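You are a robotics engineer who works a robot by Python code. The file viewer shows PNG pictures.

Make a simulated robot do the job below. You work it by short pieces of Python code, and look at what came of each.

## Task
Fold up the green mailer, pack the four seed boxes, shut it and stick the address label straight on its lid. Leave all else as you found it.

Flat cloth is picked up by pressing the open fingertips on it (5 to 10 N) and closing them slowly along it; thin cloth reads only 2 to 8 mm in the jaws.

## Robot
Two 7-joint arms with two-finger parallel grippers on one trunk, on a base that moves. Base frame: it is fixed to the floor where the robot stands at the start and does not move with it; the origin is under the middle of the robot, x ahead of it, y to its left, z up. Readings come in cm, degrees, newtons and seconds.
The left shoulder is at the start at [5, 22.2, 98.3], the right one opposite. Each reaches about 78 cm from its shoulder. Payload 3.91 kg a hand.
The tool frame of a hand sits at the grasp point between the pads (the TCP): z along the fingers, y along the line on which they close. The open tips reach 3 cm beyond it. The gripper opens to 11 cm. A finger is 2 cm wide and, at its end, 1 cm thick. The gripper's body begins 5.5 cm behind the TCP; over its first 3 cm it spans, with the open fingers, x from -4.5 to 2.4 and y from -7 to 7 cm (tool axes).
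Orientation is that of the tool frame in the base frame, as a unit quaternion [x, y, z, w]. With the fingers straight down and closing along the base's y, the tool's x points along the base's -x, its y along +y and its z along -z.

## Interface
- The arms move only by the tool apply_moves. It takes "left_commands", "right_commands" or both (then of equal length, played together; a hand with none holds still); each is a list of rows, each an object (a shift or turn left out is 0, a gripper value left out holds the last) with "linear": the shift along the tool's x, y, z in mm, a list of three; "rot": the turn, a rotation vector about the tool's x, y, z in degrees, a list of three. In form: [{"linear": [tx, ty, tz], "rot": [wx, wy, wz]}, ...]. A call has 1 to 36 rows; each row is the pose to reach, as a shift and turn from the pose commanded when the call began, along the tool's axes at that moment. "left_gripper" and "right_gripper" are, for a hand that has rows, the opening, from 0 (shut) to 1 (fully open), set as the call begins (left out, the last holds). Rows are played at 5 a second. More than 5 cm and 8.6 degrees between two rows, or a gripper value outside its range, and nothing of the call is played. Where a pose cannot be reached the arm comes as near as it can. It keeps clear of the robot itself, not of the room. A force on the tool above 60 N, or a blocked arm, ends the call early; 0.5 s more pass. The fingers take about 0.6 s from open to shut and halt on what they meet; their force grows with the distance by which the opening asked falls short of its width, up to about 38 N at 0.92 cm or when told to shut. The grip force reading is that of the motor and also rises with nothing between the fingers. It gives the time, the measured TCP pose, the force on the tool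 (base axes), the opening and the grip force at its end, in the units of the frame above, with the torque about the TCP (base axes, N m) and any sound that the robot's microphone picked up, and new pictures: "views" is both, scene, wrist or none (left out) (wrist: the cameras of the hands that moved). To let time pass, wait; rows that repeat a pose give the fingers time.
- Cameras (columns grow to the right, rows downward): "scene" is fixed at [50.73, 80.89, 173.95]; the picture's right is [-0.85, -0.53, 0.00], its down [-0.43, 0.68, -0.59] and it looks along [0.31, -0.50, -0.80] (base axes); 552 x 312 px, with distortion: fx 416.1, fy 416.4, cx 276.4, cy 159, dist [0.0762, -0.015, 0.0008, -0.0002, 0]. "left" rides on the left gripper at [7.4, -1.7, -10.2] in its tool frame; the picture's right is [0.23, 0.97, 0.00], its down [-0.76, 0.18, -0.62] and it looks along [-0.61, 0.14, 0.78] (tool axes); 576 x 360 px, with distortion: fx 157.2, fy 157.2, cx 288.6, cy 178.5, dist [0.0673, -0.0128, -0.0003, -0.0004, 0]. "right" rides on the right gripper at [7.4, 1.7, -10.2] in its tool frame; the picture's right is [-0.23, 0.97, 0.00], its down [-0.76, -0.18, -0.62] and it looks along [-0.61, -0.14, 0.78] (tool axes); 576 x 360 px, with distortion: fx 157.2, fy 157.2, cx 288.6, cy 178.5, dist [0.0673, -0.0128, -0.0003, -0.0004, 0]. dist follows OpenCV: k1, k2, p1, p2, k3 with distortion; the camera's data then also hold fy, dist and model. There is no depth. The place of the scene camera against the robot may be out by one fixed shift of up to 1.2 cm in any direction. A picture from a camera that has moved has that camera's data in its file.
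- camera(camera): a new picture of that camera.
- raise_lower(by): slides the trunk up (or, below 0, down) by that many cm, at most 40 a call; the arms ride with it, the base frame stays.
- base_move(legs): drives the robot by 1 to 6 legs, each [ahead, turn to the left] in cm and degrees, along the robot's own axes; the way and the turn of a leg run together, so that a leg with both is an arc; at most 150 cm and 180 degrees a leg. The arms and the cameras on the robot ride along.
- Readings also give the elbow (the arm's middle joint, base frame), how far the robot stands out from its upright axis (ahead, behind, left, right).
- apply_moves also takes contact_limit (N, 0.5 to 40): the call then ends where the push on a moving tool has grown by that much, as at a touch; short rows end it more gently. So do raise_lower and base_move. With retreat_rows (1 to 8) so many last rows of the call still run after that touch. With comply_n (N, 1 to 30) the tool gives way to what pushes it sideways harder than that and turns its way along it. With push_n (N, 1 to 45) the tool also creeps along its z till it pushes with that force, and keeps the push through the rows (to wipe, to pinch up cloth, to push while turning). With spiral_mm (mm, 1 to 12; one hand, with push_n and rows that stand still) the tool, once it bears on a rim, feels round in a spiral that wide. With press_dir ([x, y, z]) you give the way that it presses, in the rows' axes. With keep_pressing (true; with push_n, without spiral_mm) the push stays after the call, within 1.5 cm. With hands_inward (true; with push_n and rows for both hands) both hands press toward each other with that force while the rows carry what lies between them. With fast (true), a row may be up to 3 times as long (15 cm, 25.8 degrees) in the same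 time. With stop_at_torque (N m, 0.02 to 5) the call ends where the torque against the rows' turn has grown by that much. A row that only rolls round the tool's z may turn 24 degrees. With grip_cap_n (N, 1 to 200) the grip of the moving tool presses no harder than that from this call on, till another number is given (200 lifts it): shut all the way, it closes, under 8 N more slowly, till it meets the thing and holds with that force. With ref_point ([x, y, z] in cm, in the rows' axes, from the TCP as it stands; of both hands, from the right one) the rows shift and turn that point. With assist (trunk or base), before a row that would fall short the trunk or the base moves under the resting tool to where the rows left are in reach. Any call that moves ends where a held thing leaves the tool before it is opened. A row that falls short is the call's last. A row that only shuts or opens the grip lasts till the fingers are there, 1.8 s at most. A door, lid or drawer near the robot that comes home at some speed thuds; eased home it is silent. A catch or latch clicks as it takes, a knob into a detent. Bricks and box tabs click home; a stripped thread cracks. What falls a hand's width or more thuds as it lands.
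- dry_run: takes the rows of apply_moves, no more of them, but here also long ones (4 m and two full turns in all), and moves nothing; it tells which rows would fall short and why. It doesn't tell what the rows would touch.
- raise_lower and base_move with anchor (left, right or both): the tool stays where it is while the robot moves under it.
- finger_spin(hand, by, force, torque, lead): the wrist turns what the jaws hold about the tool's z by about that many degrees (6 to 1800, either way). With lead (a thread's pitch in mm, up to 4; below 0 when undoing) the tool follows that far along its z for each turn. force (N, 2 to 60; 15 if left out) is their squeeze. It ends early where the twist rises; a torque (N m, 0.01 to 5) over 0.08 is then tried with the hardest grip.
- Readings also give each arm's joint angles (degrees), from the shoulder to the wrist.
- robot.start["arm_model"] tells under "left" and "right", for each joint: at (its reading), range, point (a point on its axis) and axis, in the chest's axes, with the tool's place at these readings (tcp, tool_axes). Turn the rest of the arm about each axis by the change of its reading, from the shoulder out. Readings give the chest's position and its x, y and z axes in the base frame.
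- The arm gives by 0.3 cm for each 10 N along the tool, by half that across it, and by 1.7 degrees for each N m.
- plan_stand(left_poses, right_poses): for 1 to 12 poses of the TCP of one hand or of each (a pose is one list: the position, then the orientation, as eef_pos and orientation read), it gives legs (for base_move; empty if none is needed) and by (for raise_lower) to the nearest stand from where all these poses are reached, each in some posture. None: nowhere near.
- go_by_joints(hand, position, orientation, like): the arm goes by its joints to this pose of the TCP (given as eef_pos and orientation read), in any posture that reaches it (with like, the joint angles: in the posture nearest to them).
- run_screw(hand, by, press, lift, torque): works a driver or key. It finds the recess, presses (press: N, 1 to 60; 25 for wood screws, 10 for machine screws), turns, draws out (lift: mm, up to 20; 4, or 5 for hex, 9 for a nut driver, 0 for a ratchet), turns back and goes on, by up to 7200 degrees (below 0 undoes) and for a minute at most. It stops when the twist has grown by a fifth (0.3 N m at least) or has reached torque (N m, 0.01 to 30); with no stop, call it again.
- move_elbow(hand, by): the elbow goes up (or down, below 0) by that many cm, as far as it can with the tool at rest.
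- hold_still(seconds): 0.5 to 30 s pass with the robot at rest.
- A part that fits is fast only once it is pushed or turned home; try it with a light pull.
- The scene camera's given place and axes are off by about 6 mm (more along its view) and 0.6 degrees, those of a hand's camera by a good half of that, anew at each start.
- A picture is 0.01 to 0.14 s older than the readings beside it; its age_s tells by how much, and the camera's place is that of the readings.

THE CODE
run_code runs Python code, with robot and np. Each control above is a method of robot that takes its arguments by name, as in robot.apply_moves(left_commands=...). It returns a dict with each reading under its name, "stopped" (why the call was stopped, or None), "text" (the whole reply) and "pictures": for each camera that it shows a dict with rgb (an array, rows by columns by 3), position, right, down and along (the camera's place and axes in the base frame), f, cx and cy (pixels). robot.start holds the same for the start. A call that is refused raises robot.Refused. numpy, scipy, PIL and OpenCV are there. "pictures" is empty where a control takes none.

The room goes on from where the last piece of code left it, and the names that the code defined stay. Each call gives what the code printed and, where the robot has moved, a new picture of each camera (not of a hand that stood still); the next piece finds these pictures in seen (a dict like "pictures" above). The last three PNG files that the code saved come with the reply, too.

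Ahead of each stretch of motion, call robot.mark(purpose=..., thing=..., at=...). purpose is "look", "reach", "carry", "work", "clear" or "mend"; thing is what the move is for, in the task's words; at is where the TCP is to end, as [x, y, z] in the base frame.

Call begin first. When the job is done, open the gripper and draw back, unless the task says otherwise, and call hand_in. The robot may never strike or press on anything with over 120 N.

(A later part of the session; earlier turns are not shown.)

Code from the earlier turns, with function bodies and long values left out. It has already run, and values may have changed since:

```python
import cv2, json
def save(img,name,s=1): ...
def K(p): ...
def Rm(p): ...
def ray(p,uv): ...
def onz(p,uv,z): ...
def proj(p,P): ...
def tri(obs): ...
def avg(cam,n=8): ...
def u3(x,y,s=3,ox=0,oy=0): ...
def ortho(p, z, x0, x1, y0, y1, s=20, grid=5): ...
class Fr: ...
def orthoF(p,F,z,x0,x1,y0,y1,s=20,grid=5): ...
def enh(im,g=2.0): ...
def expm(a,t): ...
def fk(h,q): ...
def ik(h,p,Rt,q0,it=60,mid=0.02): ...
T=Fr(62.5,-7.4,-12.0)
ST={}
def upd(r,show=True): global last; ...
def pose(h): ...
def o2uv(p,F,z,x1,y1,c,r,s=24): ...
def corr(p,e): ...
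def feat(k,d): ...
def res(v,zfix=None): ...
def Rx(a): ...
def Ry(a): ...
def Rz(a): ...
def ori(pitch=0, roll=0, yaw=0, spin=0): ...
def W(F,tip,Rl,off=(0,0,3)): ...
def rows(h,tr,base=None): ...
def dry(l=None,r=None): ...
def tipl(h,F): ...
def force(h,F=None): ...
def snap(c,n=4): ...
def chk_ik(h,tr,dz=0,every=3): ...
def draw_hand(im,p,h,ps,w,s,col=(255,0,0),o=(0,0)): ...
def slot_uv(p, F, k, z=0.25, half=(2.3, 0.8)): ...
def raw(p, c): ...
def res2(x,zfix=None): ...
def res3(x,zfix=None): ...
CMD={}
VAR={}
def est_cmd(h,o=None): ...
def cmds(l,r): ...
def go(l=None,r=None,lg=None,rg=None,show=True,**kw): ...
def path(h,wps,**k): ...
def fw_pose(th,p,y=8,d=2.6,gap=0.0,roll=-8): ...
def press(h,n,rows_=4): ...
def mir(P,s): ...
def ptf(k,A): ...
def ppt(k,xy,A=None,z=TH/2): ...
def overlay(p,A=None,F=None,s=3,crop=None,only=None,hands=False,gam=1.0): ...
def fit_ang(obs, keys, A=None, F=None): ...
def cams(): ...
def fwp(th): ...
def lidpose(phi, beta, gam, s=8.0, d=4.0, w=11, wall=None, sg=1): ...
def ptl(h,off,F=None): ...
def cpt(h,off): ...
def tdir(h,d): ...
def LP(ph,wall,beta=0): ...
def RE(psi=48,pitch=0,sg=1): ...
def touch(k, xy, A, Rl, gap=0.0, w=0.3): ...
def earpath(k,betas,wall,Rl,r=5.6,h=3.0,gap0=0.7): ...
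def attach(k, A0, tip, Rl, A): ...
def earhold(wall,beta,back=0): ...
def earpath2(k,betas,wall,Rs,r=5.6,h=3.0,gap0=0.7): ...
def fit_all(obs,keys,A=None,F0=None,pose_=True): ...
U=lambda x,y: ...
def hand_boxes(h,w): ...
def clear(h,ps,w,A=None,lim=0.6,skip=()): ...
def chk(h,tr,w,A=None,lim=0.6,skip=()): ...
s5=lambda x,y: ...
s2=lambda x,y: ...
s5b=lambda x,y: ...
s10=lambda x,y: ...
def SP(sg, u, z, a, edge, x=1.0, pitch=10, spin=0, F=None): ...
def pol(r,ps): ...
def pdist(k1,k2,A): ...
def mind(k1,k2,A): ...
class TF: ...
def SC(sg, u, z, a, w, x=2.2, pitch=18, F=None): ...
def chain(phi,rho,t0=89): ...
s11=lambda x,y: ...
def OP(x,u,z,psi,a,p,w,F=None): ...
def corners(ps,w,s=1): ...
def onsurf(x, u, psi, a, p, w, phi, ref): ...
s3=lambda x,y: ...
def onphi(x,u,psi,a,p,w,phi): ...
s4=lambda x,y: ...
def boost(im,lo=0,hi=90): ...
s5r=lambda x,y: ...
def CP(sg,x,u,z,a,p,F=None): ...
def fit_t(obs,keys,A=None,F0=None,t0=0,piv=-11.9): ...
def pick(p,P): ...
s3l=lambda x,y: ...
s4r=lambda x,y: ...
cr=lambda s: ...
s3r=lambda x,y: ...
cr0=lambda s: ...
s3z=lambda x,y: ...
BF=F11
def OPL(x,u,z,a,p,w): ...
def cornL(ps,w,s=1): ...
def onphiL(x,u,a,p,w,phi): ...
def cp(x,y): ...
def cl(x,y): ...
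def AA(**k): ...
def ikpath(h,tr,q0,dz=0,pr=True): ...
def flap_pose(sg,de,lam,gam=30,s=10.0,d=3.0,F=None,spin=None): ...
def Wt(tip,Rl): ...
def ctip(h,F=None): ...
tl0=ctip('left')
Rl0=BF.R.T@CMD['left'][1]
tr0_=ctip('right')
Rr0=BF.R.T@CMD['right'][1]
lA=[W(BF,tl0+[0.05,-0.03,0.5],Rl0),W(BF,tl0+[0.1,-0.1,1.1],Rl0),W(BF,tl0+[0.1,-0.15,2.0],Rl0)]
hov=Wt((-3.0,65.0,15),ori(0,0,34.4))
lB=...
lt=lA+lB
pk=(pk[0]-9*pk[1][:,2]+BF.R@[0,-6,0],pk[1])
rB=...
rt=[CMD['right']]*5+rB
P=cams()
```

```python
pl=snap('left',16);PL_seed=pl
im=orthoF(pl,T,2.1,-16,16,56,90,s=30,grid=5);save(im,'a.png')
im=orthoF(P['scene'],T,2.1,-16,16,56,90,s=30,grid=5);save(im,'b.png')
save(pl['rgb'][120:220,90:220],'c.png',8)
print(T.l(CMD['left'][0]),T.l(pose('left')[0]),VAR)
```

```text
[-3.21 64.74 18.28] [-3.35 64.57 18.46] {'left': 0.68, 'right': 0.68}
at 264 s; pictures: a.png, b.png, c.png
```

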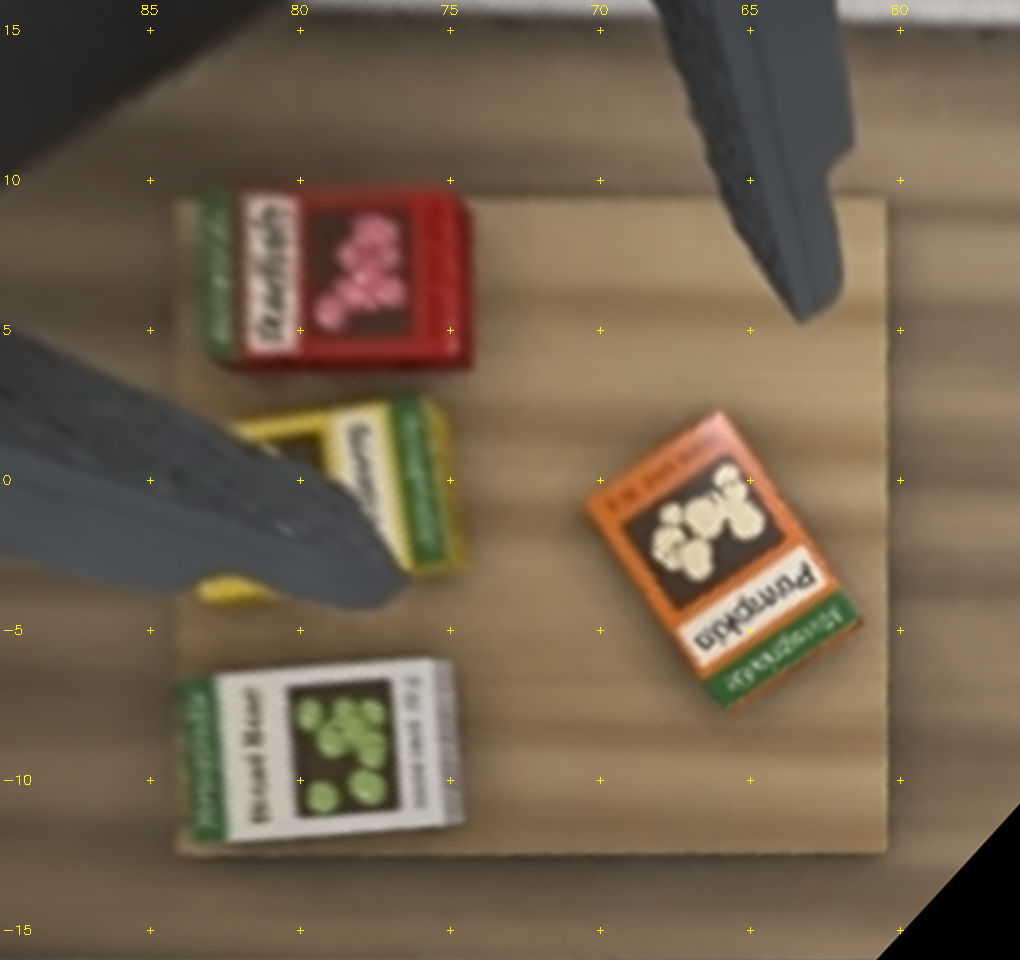

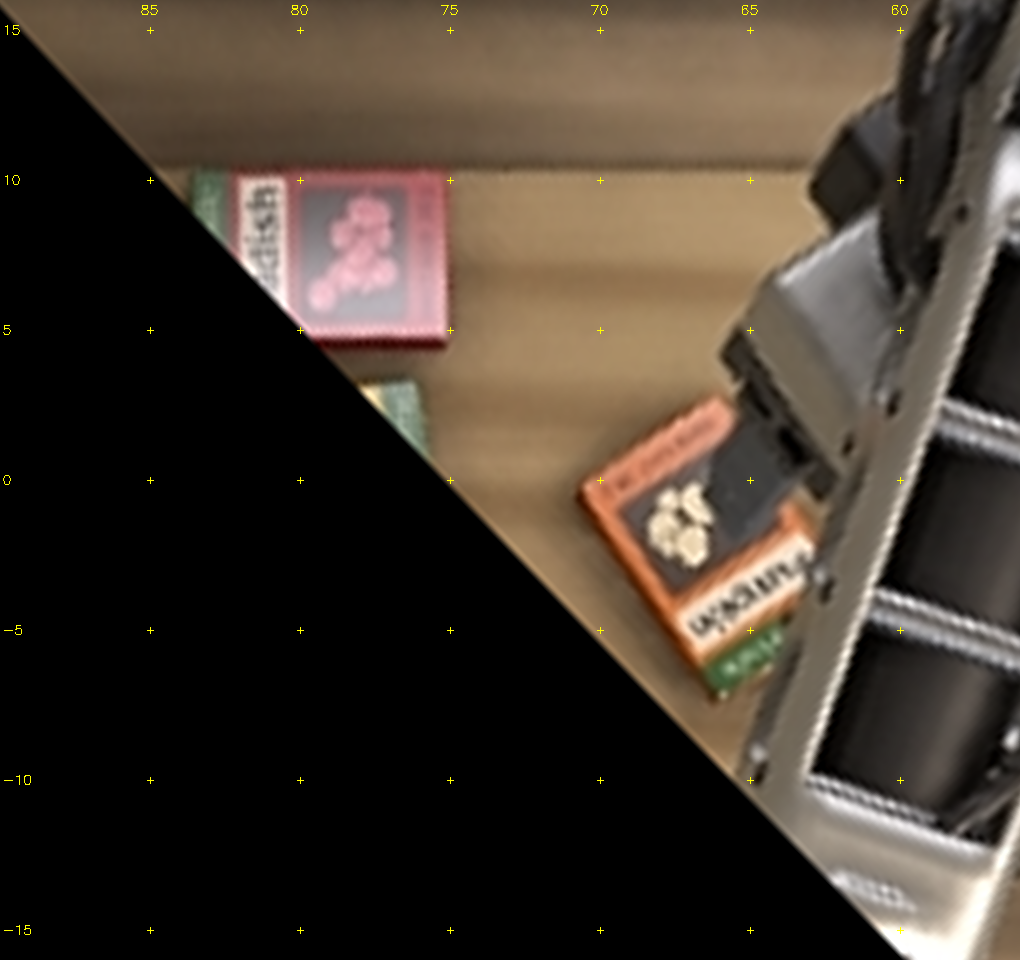

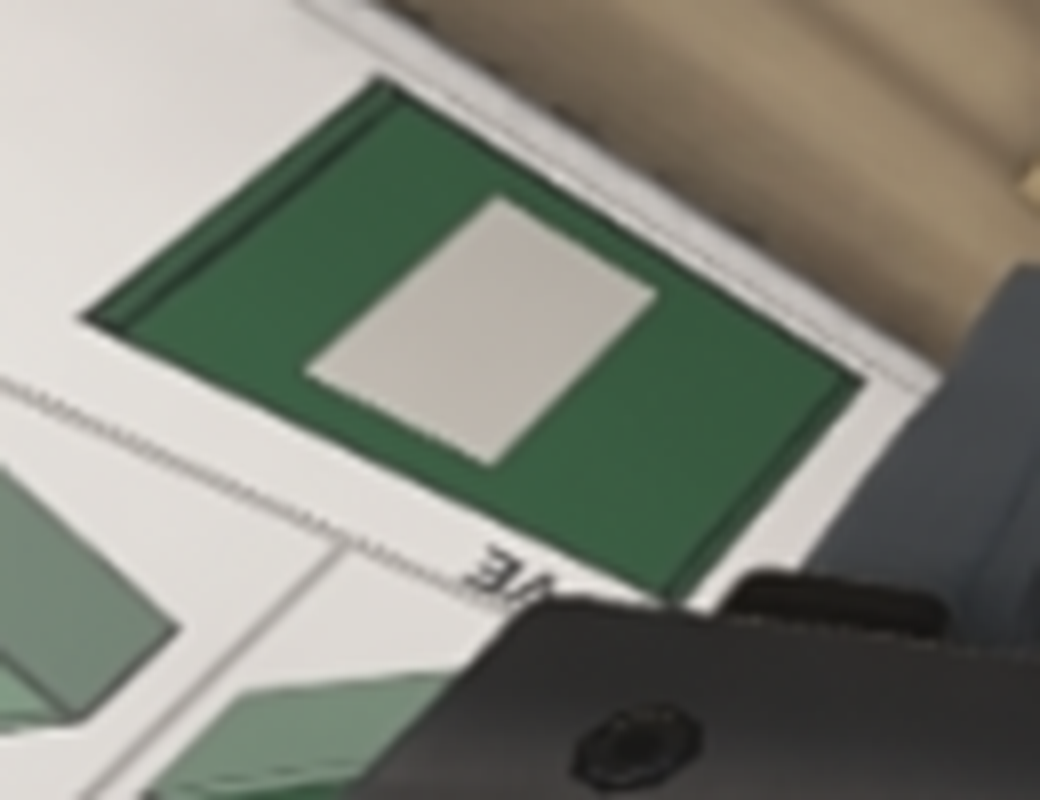

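```python
for h in('left','right'): CMD[h]=pose(h);VAR[h]=0.7
SEED={'pumpkin':(-2.5,65.95,34.3),'broad bean':(-8.8,79.65,93.7),'sunflower':(-0.4,79.6,96.9),'radish':(7.15,79.2,90.0)}
def seedpose(n,z=1.25,p=0,side=0,along=0):
    x,y,a=SEED[n];e=Rz(a)@[along,side,0]
    return Wt((x+e[0],y+e[1],z+np.sin(np.radians(p))),ori(p,0,a))
tg=seedpose('pumpkin')
tr=path('left',[seedpose('pumpkin',6),tg],v=2.8)
robot.mark(purpose='reach',thing='seed box (pumpkin)',at=tg[0].round(1).tolist())
o=go(tr,lg=7.5,grip_cap_n=15);print(tipl('left',T))
pl=snap('left');save(pl['rgb'],'a.png',2)
```

```text
t=265.9  
  l tip [ 8.26 59.7   1.25] z [-0.  0. -1.] F [0.3 0.3 0.4] mean None T [ 0.01  0.02 -0.01] w 7.5 g 0.0
  r tip [  8.05 -23.09  25.4 ] z [-0.01  0.35 -0.94] F [ 0.6 -0.8  0.3] mean None T [ 0.   -0.02 -0.03] w 6.48 g 0.0
[-2.47 66.13  1.25]
at 266 s; pictures: scene, left, a.png
```

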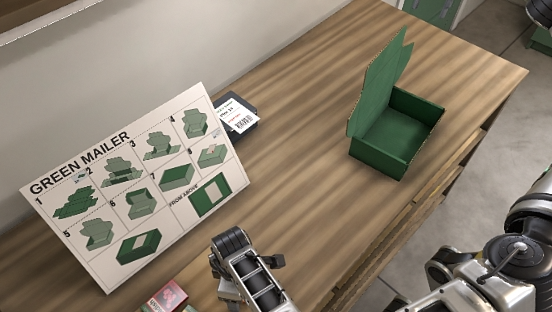

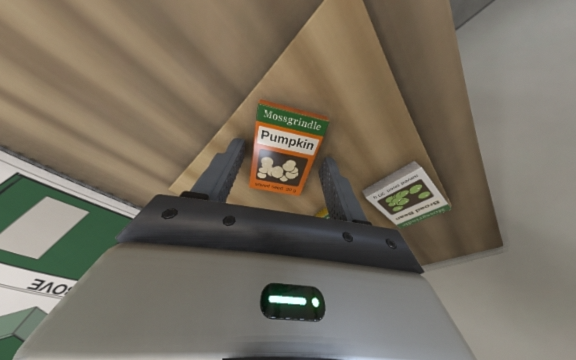

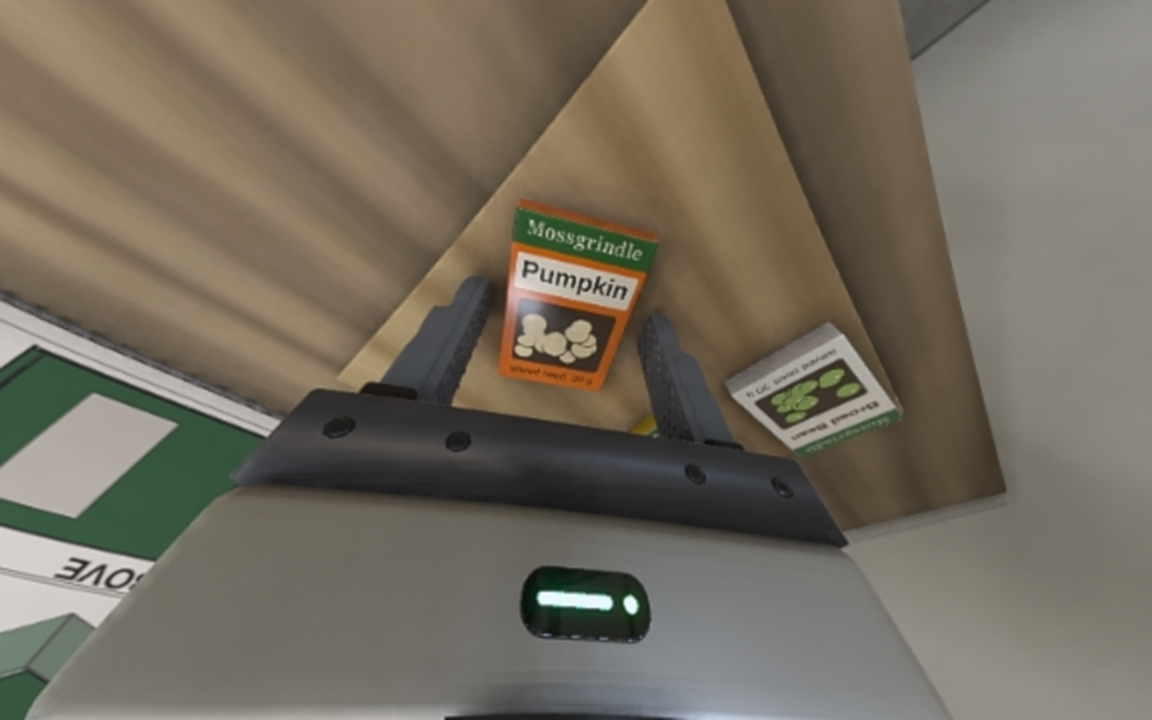

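```python
def grip_seed():
    o=go([CMD['left']],lg=0,grip_cap_n=15)
    return 5.0<o['left_gripper_width']<5.9
def carry_path(n,y,layer,p=0,x=-0.3):
    a=SEED[n][2];t0=ctip('left',T);R0_=CMD['left'][1];aT=8.5
    zt=0.72+1.2*layer+np.sin(np.radians(p))
    wps=[(T.w(t0+[0,0,4.0])-3*R0_[:,2],R0_),Wt((t0[0]*0.8-0.6,t0[1]-10,10.5),ori(p,0,aT+(a-aT)*0.82)),
         W(BF,(x-0.5,22,13.5),ori(p,0,(a-aT)*0.14)),W(BF,(x,y+5.5,12.5),ori(p)),W(BF,(x,y+0.4,8.0),ori(p)),W(BF,(x,y,4.0+layer),ori(p)),W(BF,(x,y,zt),ori(p))]
    return path('left',wps,v=3.7,w=7)
robot.mark(purpose='carry',thing='seed box (pumpkin)',at=BF.w((-0.3,-4.2,3.7)).round(1).tolist())
tr=carry_path('pumpkin',-4.2,0);print(len(tr));chk('left',tr,5.5,lim=0.8,skip=('base',));dry(tr)
if grip_seed():
    tr=carry_path('pumpkin',-4.2,0);o=go(tr)
pl=snap('left');save(pl['rgb'],'a.png',2)
```

```text
26
 row 25 [-0.3 -4.2  0.7] ['table 0.7']
dry: left hand would fall short: row 26 (row 26: joint 2 at its end (1 is at the shoulder); short by 2.0 cm and 0.0 degrees; the last pose is in reach with the trunk moved by -5.0 cm; with assist the robot looks for a place from which the rows are in reach)
t=267.3  
  l tip [ 8.28 59.69  1.26] z [-0.  0. -1.] F [-0.6  0.1  0.6] mean [-0.04 -0.12 -0.23] T [ 0.02  0.   -0.02] w 5.49 g 12.8
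  r tip [  8.05 -23.09  25.39] z [-0.01  0.35 -0.94] F [0.3 0.6 0.1] mean [-0.06 -0.03  0.01] T [ 0.   -0.02 -0.03] w 6.48 g 0.1
t=272.8  {'left hand out of reach, approached as far as the arm can': 'row 25 (row 25: joint 2 at its end (1 is at the shoulder); short by 0.9 cm and 0.0 degrees)'}
  ! left off target by [-0.07  0.19  2.91] 0.1
  l tip [-0.36 -4.01  3.63] z [ 0.  0. -1.] F [ 0.6 -0.5 -0.4] mean None T [0.02 0.   0.03] w 5.48 g 12.2
  r tip [  8.05 -23.08  25.42] z [-0.01  0.35 -0.94] F [-0.3 -0.  -0.9] mean None T [ 0.01  0.   -0.01] w 6.48 g 0.1
at 273 s; pictures: scene, left, a.png
```

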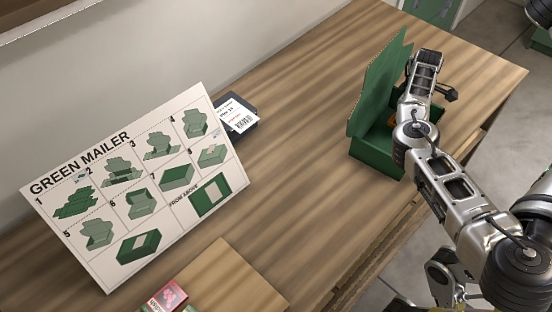

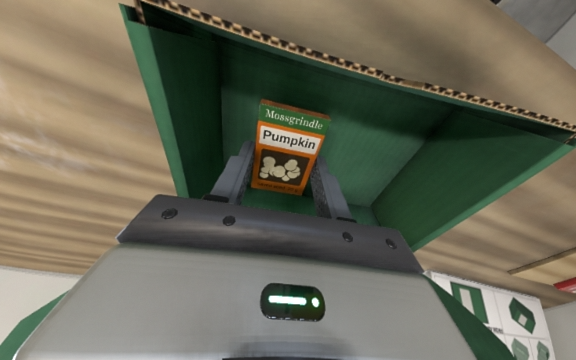

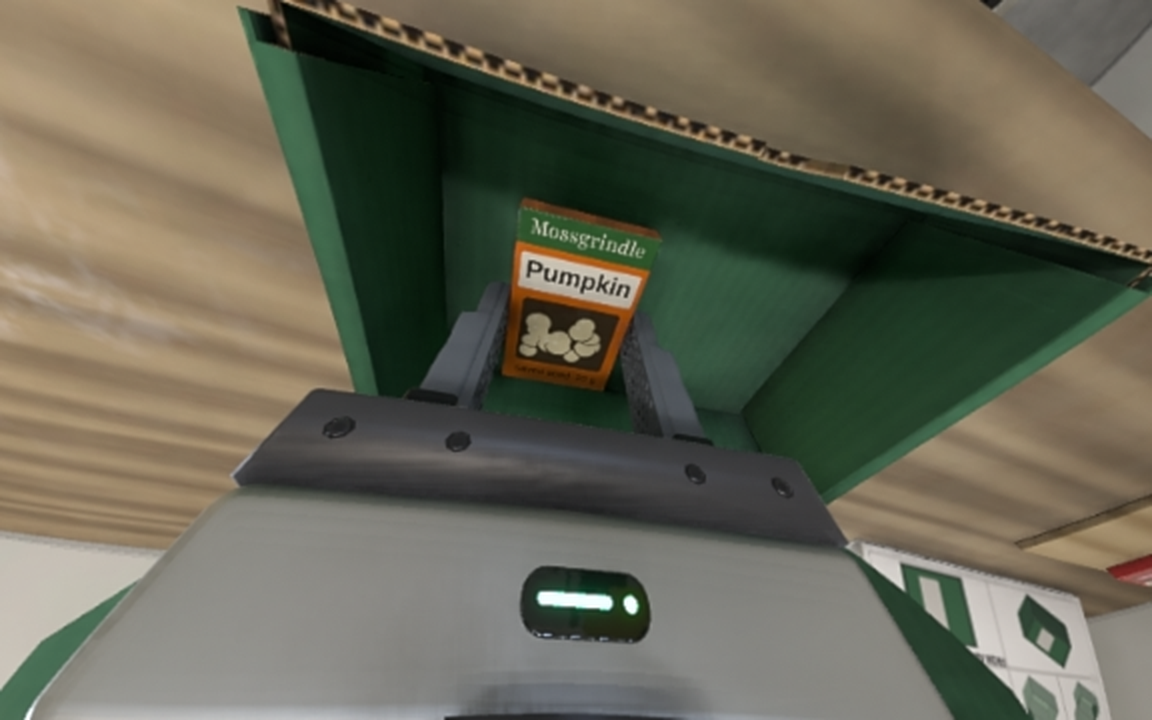

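```python
print(ST['left_joint angles'],ST['left_elbow'])
o=upd(robot.raise_lower(by=-2.9,contact_limit=5))
for h in('left','right'): CMD[h]=pose(h);VAR[h]=1.0
print(tipl('left',BF),ST['left_joint angles'],ST['chest position'])
nx='broad bean'
def back_path(n,p=0,side=0,along=0,pp=0):
    a=SEED[n][2];t0=ctip('left');R0_=BF.R.T@CMD['left'][1];aT=8.5;x,y=t0[:2]
    hv=seedpose(n,6.5,p,side,along);tg=seedpose(n,1.25,p,side,along);th=T.l(hv[0]+3*hv[1][:,2])
    wps=[W(BF,(x,y,t0[2]+3.5),R0_),W(BF,(x,y+0.4,8.3),R0_),W(BF,(x,max(y+5,3),12.0),R0_),W(BF,(x-0.5,22,13.0),ori(pp,0,(a-aT)*0.14)),
         Wt((th[0]*0.8-0.6,th[1]-10,10.5),ori(p,0,aT+(a-aT)*0.85)),hv,tg]
    return path('left',wps,v=3.7,w=7)
tr=back_path(nx);print(len(tr));chk('left',tr,7.3,lim=0.6,skip=('base',));dry(tr);
```

```text
[77.2, -23.5, -88.3, 40.5, 77.2, -85.4, 75.9] [54.43, 22.66, 108.25]
t=275.2 stop=None
 l tip [-1.55  1.81  0.83] z [ 0.  0. -1.] F [-0.9  0.3 -0.4] w 5.48 g 12.3
 r tip [  9.57 -15.82  22.41] z [-0.06  0.34 -0.94] F [-0.7  0.4  1.6] w 6.48 g 0.3
[-0.37 -4.04  0.83] [76.3, -23.8, -87.6, 40.1, 75.9, -85.5, 75.6] [22.16, 22.23, 111.66]
30
dry: every row is in reach
at 275 s; pictures: scene, right, left
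```

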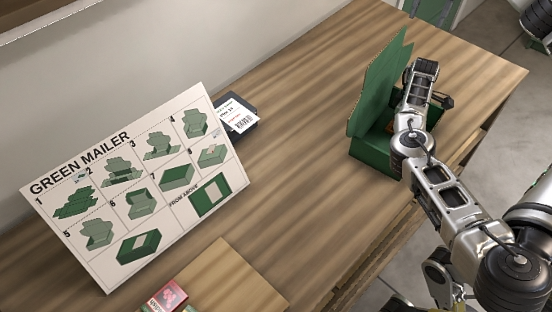

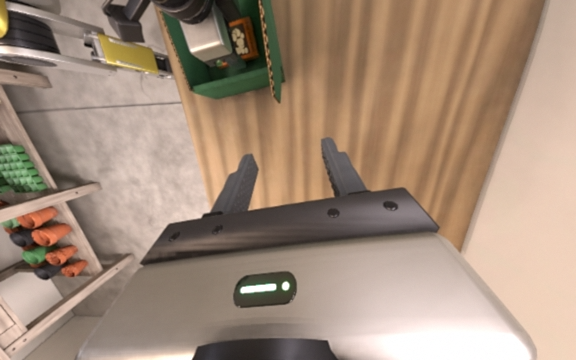

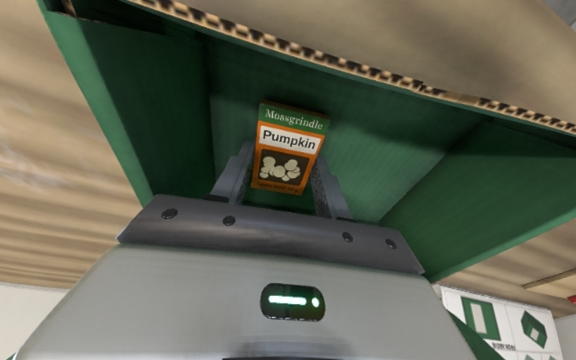

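```python
robot.mark(purpose='clear',thing='seed box (pumpkin)',at=CMD['left'][0].round(1).tolist())
o=go([CMD['left']],lg=7.3)
tr=back_path('broad bean')
robot.mark(purpose='reach',thing='seed box (broad bean)',at=tr[-1][0].round(1).tolist())
o=go(tr);print(tipl('left',T),ST['left_joint angles'])
pl=snap('left');save(pl['rgb'],'a.png',2);save(orthoF(pl,T,2.1,-16,16,66,90,s=30,grid=5),'b.png')
```

```text
t=275.7  
  l tip [-0.35 -4.01  0.82] z [ 0.  0. -1.] F [-1.  -0.3  0.5] mean [0.02 0.12 0.09] T [0.01 0.01 0.  ] w 7.25 g 0.0
  r tip [  8.02 -23.12  22.41] z [-0.01  0.35 -0.94] F [-0.4 -0.4  0.1] mean [ 0.18 -0.27  0.12] T [-0.02 -0.03  0.02] w 6.48 g 0.1
t=282.2  
  l tip [ 3.81 74.05  0.93] z [-0. -0. -1.] F [ 0.2 -0.3 -0.3] mean None T [ 0.02  0.   -0.02] w 7.25 g 0.0
  r tip [  8.01 -23.13  22.42] z [-0.01  0.35 -0.94] F [-0.4 -0.6  1.2] mean None T [-0.01  0.03 -0.02] w 6.48 g 0.1
[-9.01 79.65  0.93] [64.8, 89.6, -80.7, 75.6, 94.0, -74.5, 82.2]
at 282 s; pictures: scene, left, a.png, b.png
```

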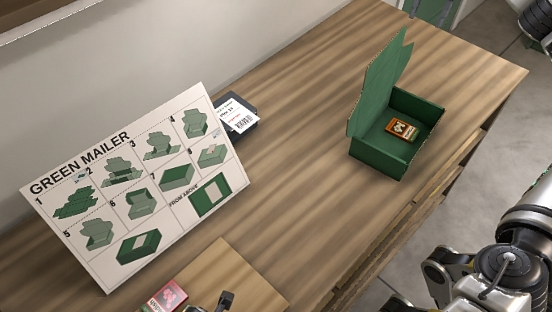

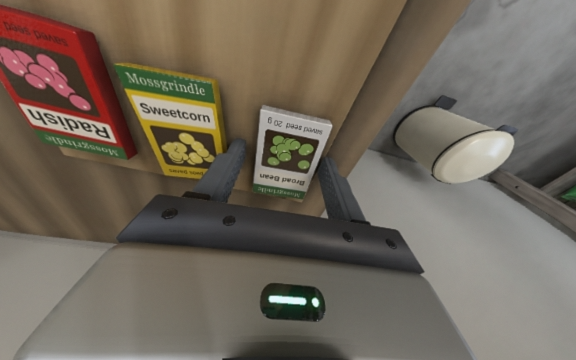

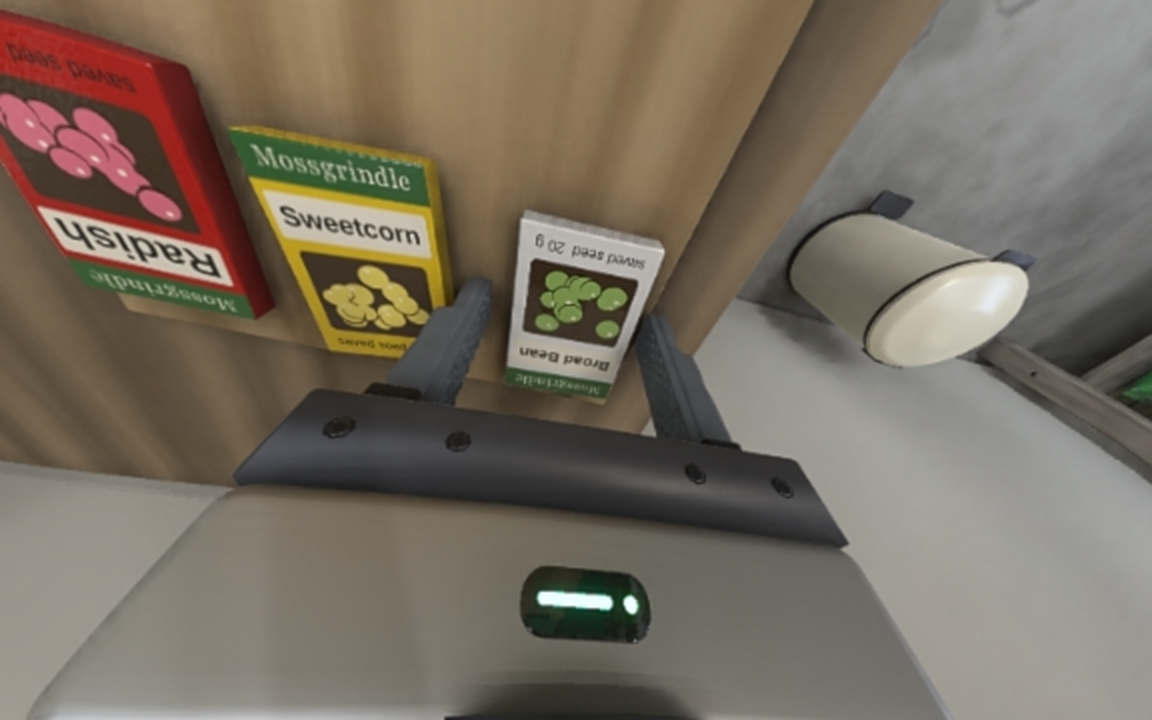

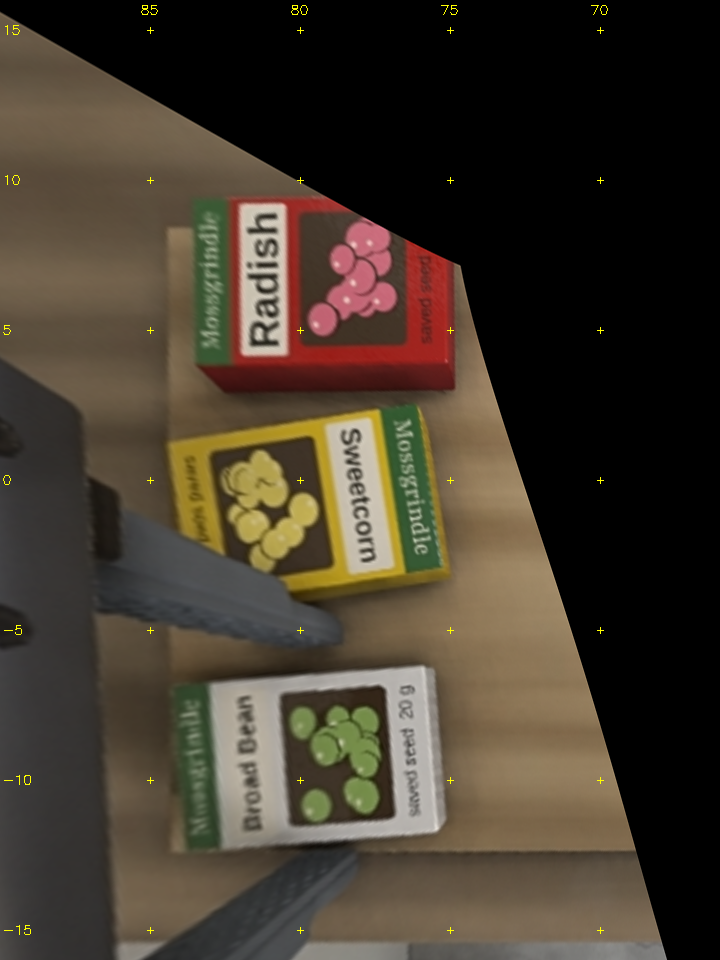

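```python
SEED['sweetcorn']=(-0.72,79.8,98.3);SEED['radish']=(6.75,79.2,89.8)
def ok(l=None,r=None):
    t=robot.dry_run(**cmds(l,r))['text']
    if 'every row is in reach' not in t: print('dry:',t[:600]);return False
    return True
tr=carry_path('broad bean',4.2,-0.05);print(len(tr));chk('left',tr,5.5,lim=0.6,skip=('base',))
if ok(tr):
    robot.mark(purpose='carry',thing='seed box (broad bean)',at=tr[-1][0].round(1).tolist())
    if grip_seed():
        tr=carry_path('broad bean',4.2,-0.05);o=go(tr)
pl=snap('left');save(pl['rgb'],'a.png',2)
```

```text
28
t=283.4  
  l tip [ 3.8  74.06  0.93] z [-0. -0. -1.] F [ 0.5  0.7 -0.9] mean [ 0.18 -0.03  0.5 ] T [-0.01  0.02  0.01] w 5.51 g 13.5
  r tip [  8.02 -23.12  22.41] z [-0.01  0.35 -0.94] F [-0.3 -0.2  0. ] mean [-0.04 -0.02 -0.02] T [ 0.01 -0.01  0.  ] w 6.48 g 0.0
t=289.5  
  l tip [-0.37  4.25  0.56] z [ 0. -0. -1.] F [ 0.1 -0.6 -0.2] mean None T [-0.04  0.01  0.  ] w 5.49 g 12.7
  r tip [  8.02 -23.13  22.41] z [-0.01  0.35 -0.94] F [0.4 0.5 0.5] mean None T [ 0.02  0.02 -0.02] w 6.48 g 0.0
at 289 s; pictures: scene, left, a.png
```

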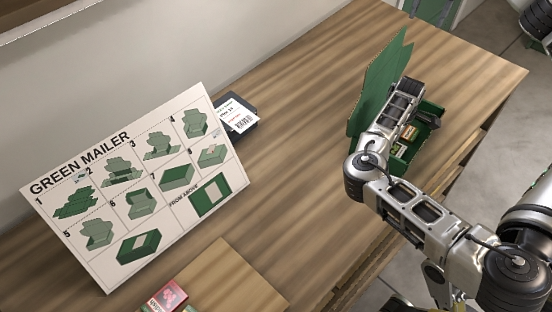

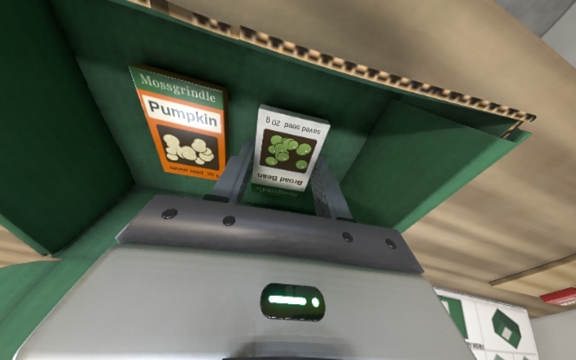

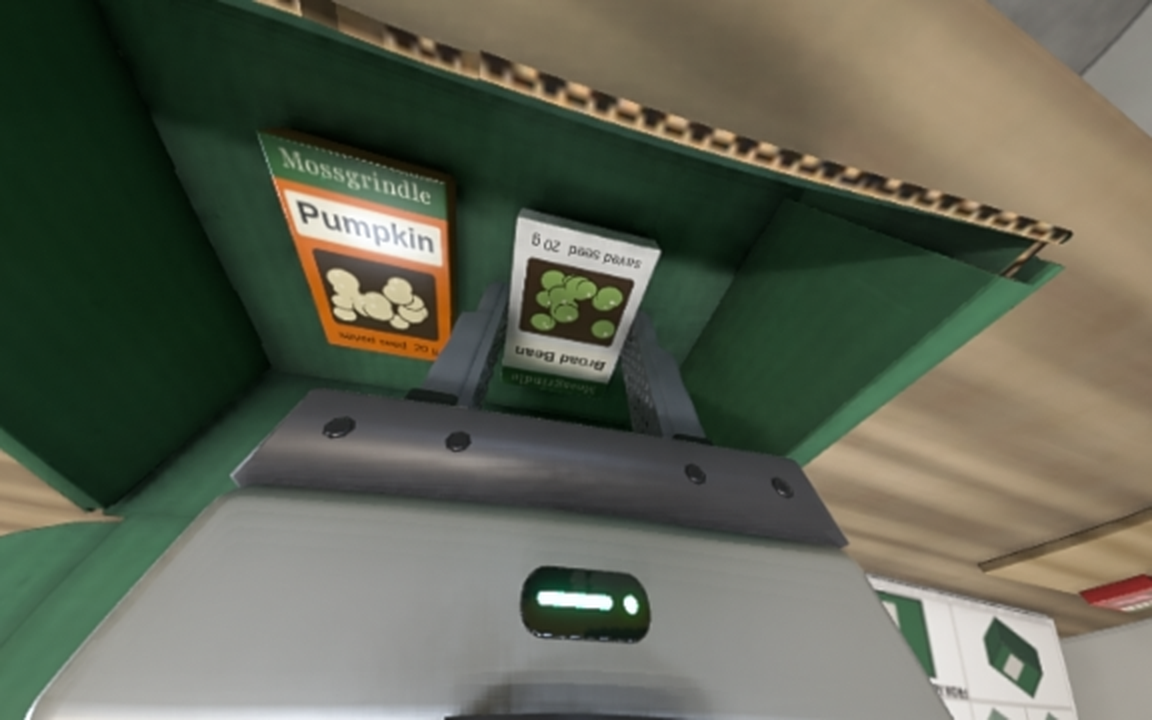

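```python
robot.mark(purpose='clear',thing='seed box (broad bean)',at=CMD['left'][0].round(1).tolist())
tr=back_path('sweetcorn',p=6,side=0.4,along=0.3)
if ok(tr):
    o=go([CMD['left']],lg=7.05)
    tr=back_path('sweetcorn',p=6,side=0.4,along=0.3)
    robot.mark(purpose='reach',thing='seed box (sweetcorn)',at=tr[-1][0].round(1).tolist())
    print([ctip_ for ctip_ in [T.l(q[0]+3*q[1][:,2]).round(1) for q in tr[-3:]]])
    o=go(tr[:-1]);print(tipl('left',T),ctip('left',T))
    pl=snap('left');save(pl['rgb'],'a.png',2)
    im=orthoF(pl,T,2.1,-8,14,70,88,s=45,grid=5)
    tg=tr[-1]
    for s_ in(1,-1):
        Q=np.array([T.l(tg[0]+tg[1]@[a,s_*b,2.5]) for a,b in[(-1,3.5),(1,3.5),(1,4.5),(-1,4.5)]])
        cv2.polylines(im,[np.stack([(88-Q[:,1])*45,(14-Q[:,0])*45],1).astype(np.int32)],True,(255,0,255),1)
    save(im,'b.png')
```

```text
t=290.0  
  l tip [-0.53  4.15  0.65] z [ 0. -0. -1.] F [-0.4  0.1 -0.7] mean [ 0.31  0.02 -0.26] T [ 0.02 -0.03  0.04] w 7.06 g 0.0
  r tip [  8.02 -23.12  22.41] z [-0.01  0.35 -0.94] F [0.5 0.2 0.4] mean [ 0.09  0.03 -0.02] T [0.02 0.   0.01] w 6.48 g 0.1
[array([-1.2, 80. ,  6. ]), array([-1.2, 80. ,  3.8]), array([-1.2, 80. ,  1.4])]
t=295.8  
  l tip [11.71 73.18  3.77] z [ 0.    0.1  -0.99] F [-0.3 -0.8  0.3] mean None T [ 0.01  0.01 -0.03] w 7.06 g 0.1
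  r tip [  8.02 -23.12  22.42] z [-0.01  0.35 -0.94] F [-0.2  0.1  0.2] mean None T [ 0.01  0.   -0.04] w 6.48 g 0.1
[-1.07 79.97  3.77] [-1.14 80.02  3.8 ]
at 296 s; pictures: scene, left, a.png, b.png
```

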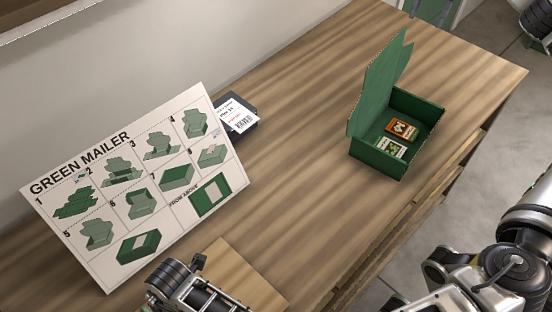

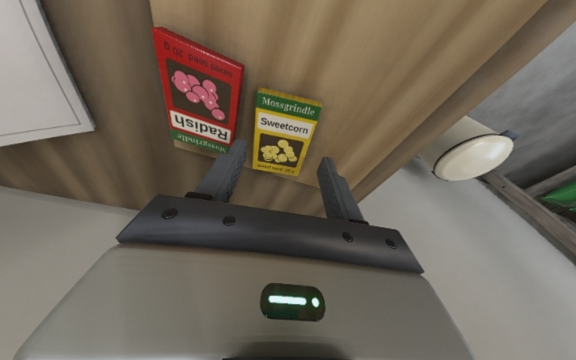

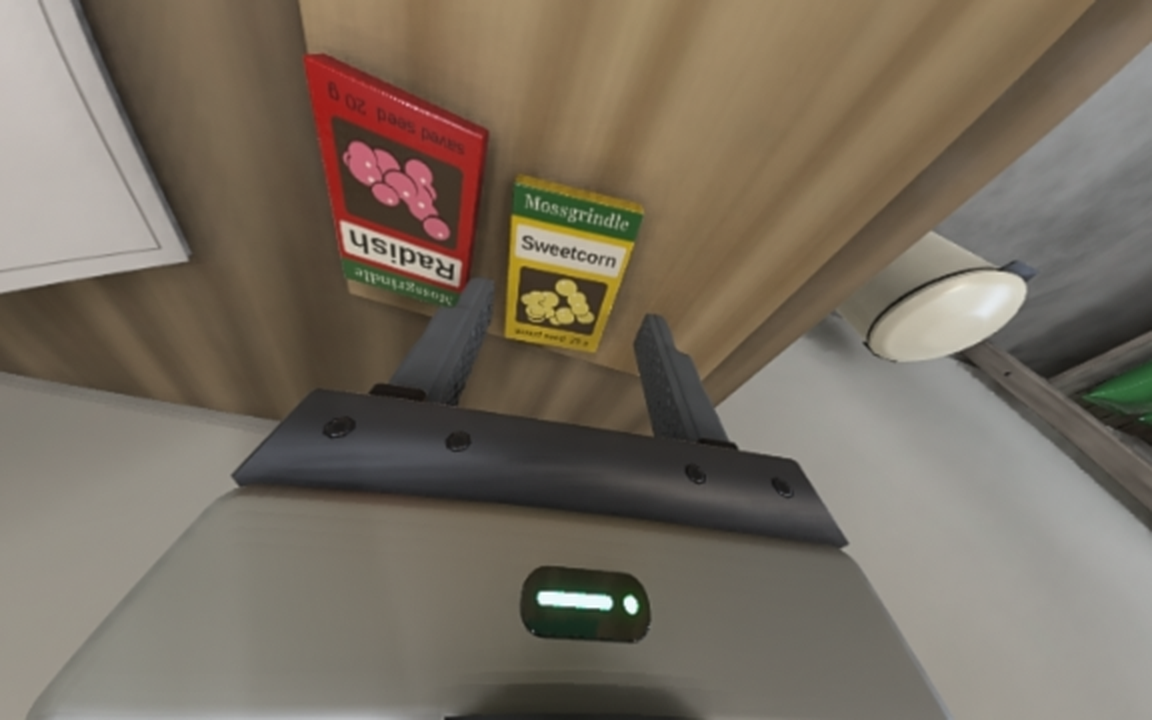

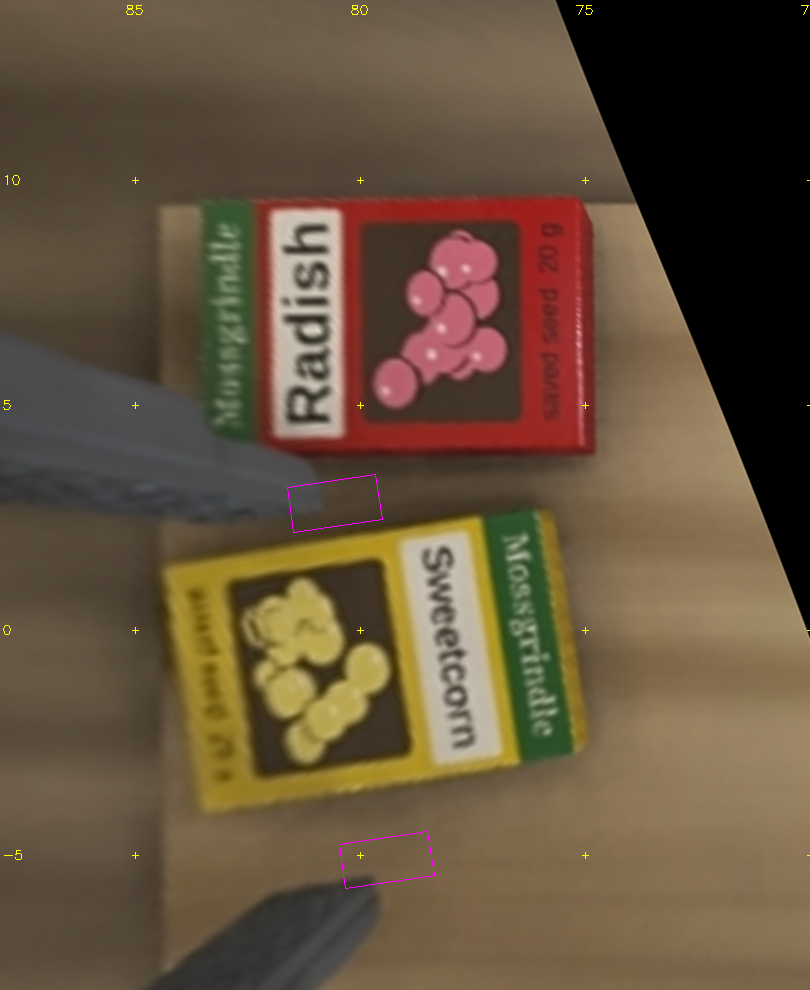

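```python
SEED['radish']=(6.82,79.3,89.8)
tg=seedpose('sweetcorn',1.2,6,0.24,0.3)
o=go(path('left',[tg],v=1.6))
if abs(force('left')[2])<3:
    tr=carry_path('sweetcorn',-4.05,0.95,p=6,x=-0.2);print(len(tr));chk('left',tr,5.5,lim=0.6,skip=('base',))
    if ok(tr):
        robot.mark(purpose='carry',thing='seed box (sweetcorn)',at=tr[-1][0].round(1).tolist())
        if grip_seed():
            tr=carry_path('sweetcorn',-4.05,0.95,p=6,x=-0.2);o=go(tr)
pl=snap('left');save(pl['rgb'],'a.png',2)
```

```text
t=296.6  
  l tip [11.89 73.16  1.12] z [ 0.    0.1  -0.99] F [ 0.6  0.1 -0.5] mean None T [ 0.02 -0.01  0.  ] w 7.06 g 0.1
  r tip [  8.02 -23.11  22.41] z [-0.01  0.35 -0.94] F [0.1 0.3 0.9] mean None T [ 0.   -0.04 -0.02] w 6.48 g 0.1
30
t=297.8  
  l tip [11.8  73.32  1.17] z [ 0.    0.1  -0.99] F [ 0.2  0.5 -0.1] mean [0.28 0.2  0.02] T [ 0.   -0.01  0.02] w 5.5 g 12.3
  r tip [  8.02 -23.12  22.41] z [-0.01  0.35 -0.94] F [-0.2 -0.  -1.1] mean [-0.21  0.24 -0.01] T [-0.01 -0.01  0.02] w 6.48 g 0.0
t=304.3  
  l tip [-0.08 -4.34  1.89] z [ 0.1   0.   -0.99] F [ 0.9 -0.2 -1.1] mean None T [-0.    0.01  0.01] w 5.48 g 12.7
  r tip [  8.02 -23.12  22.42] z [-0.01  0.35 -0.94] F [1.2 0.6 0.2] mean None T [-0.02  0.02  0.02] w 6.48 g 0.1
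at 304 s; pictures: scene, left, a.png
```

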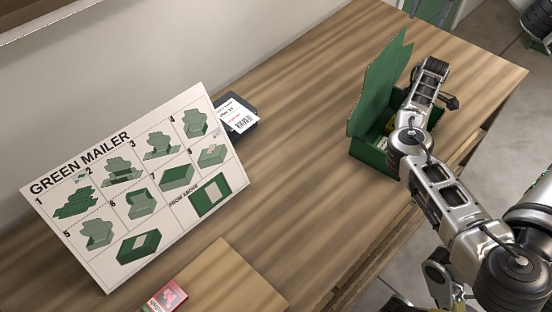

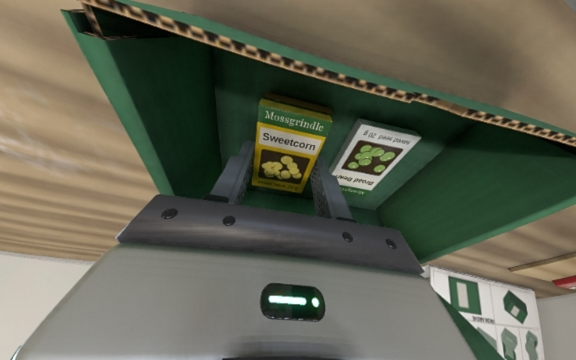

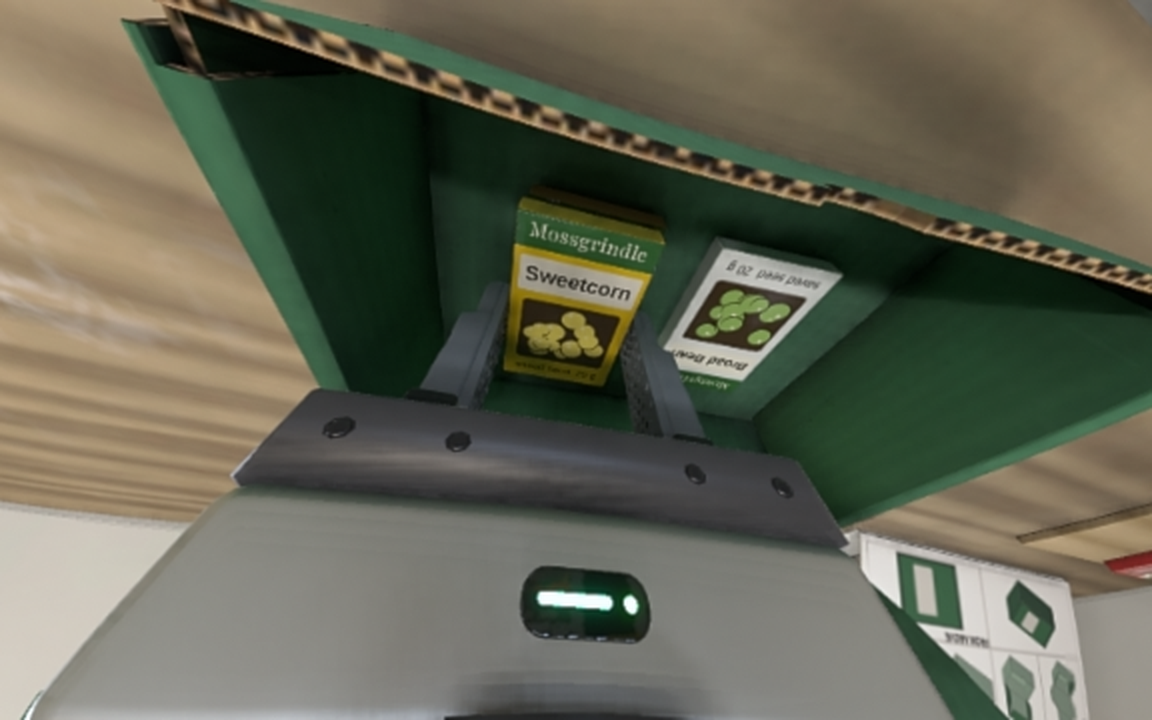

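```python
tr=back_path('radish',p=22,along=-0.3,pp=8);print(len(tr));chk('left',tr,7.3,lim=0.6,skip=('base',))
if ok(tr):
    robot.mark(purpose='clear',thing='seed box (sweetcorn)',at=CMD['left'][0].round(1).tolist())
    o=go([CMD['left']],lg=7.3)
    tr=back_path('radish',p=22,along=-0.3,pp=8)
    robot.mark(purpose='reach',thing='seed box (radish)',at=tr[-1][0].round(1).tolist())
    o=go(tr);print(tipl('left',T),ctip('left',T),ST['left_joint angles'])
    pl=snap('left');save(pl['rgb'],'a.png',2)
```

```text
30
t=304.8  
  l tip [-0.06 -4.33  1.88] z [ 0.1   0.   -0.99] F [ 0.5 -0.1  0.2] mean [-0.11  0.06 -0.16] T [ 0.02  0.05 -0.01] w 7.27 g 0.1
  r tip [  8.02 -23.12  22.41] z [-0.01  0.35 -0.94] F [ 0.4 -0.2  1.3] mean [-0.04 -0.01  0.04] T [ 0.03 -0.01  0.02] w 6.48 g 0.0
t=311.4  
  l tip [19.34 71.27  1.4 ] z [ 0.05  0.37 -0.93] F [-0.4 -0.3 -0.4] mean None T [0. 0. 0.] w 7.27 g 0.0
  r tip [  8.02 -23.12  22.41] z [-0.01  0.35 -0.94] F [-0.3  0.3  1. ] mean None T [-0.03 -0.   -0.02] w 6.48 g 0.1
[ 6.76 79.21  1.4 ] [ 6.8  79.05  1.57] [74.0, 57.5, -82.1, 48.4, 65.1, -78.5, 87.4]
at 311 s; pictures: scene, left, a.png
```

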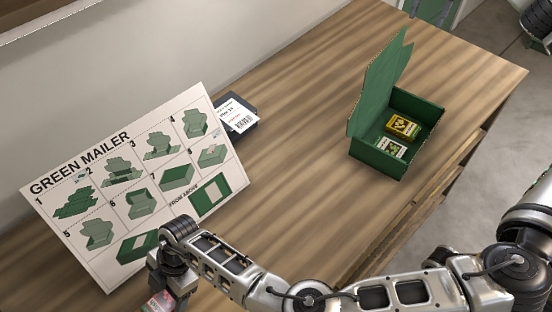

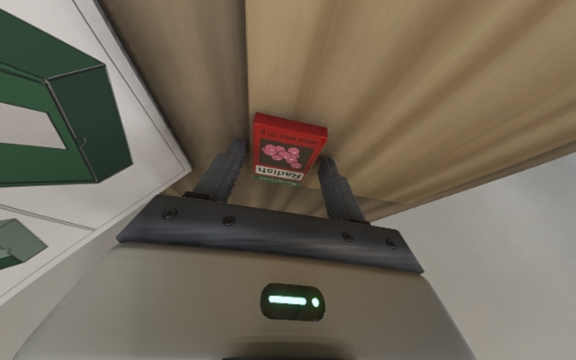

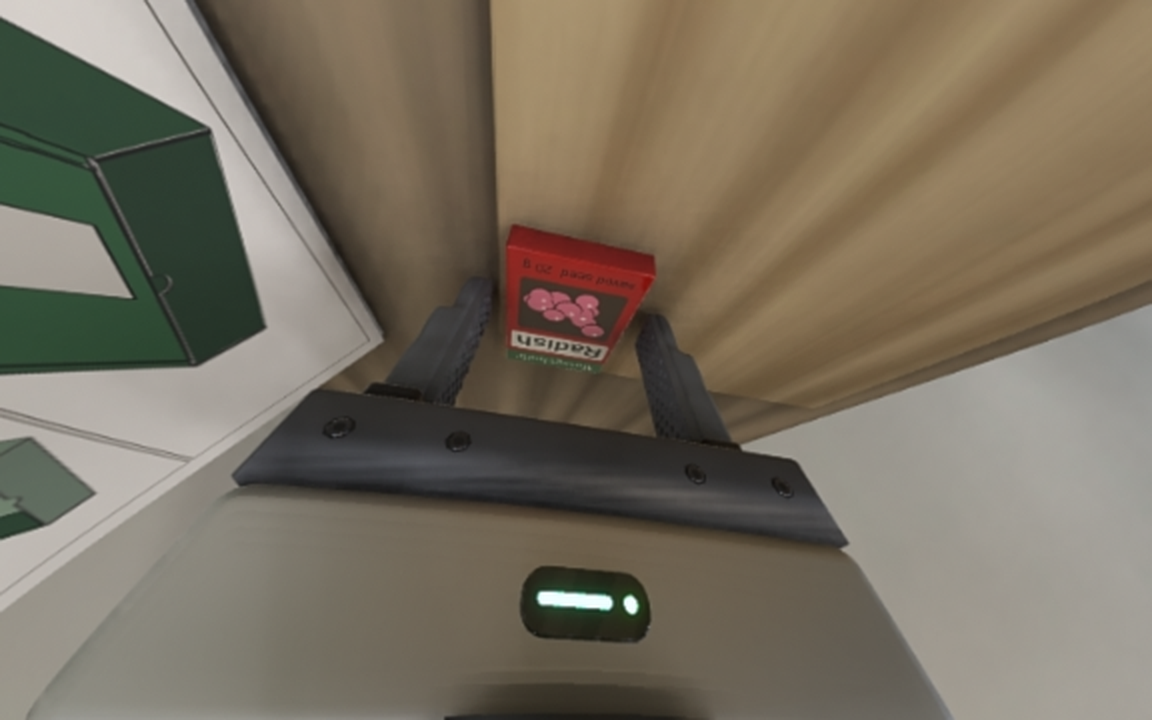

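```python
tr=carry_path('radish',4.2,0.97,p=22,x=-0.4);print(len(tr));chk('left',tr,5.5,lim=0.6,skip=('base',))
if ok(tr):
    robot.mark(purpose='carry',thing='seed box (radish)',at=tr[-1][0].round(1).tolist())
    if grip_seed():
        tr=carry_path('radish',4.2,0.97,p=22,x=-0.4);o=go(tr)
P=cams();save(P['left']['rgb'],'a.png',2);save(overlay(P['right'],s=5,crop=(130,0,330,130)),'b.png');save(overlay(P['scene'],s=5,crop=(320,10,470,200)),'c.png')
```

```text
27
t=312.8  
  l tip [19.32 71.3   1.36] z [ 0.05  0.37 -0.93] F [-0.3 -0.5 -0.8] mean [0.09 0.05 0.07] T [0.   0.   0.01] w 5.49 g 14.2
  r tip [  8.02 -23.12  22.41] z [-0.01  0.35 -0.94] F [0.8 0.  0.5] mean [ 0.01  0.13 -0.13] T [ 0.01  0.   -0.02] w 6.48 g 0.0
t=318.7  
  l tip [-0.32  4.05  2.17] z [ 0.38  0.   -0.92] F [-0.4  1.5 -0.4] mean None T [ 0.02  0.01 -0.02] w 5.48 g 14.1
  r tip [  8.02 -23.12  22.42] z [-0.01  0.35 -0.94] F [ 0.8  0.3 -0.5] mean None T [-0.    0.01  0.  ] w 6.48 g 0.1
at 319 s; pictures: scene, left, a.png, b.png, c.png
```

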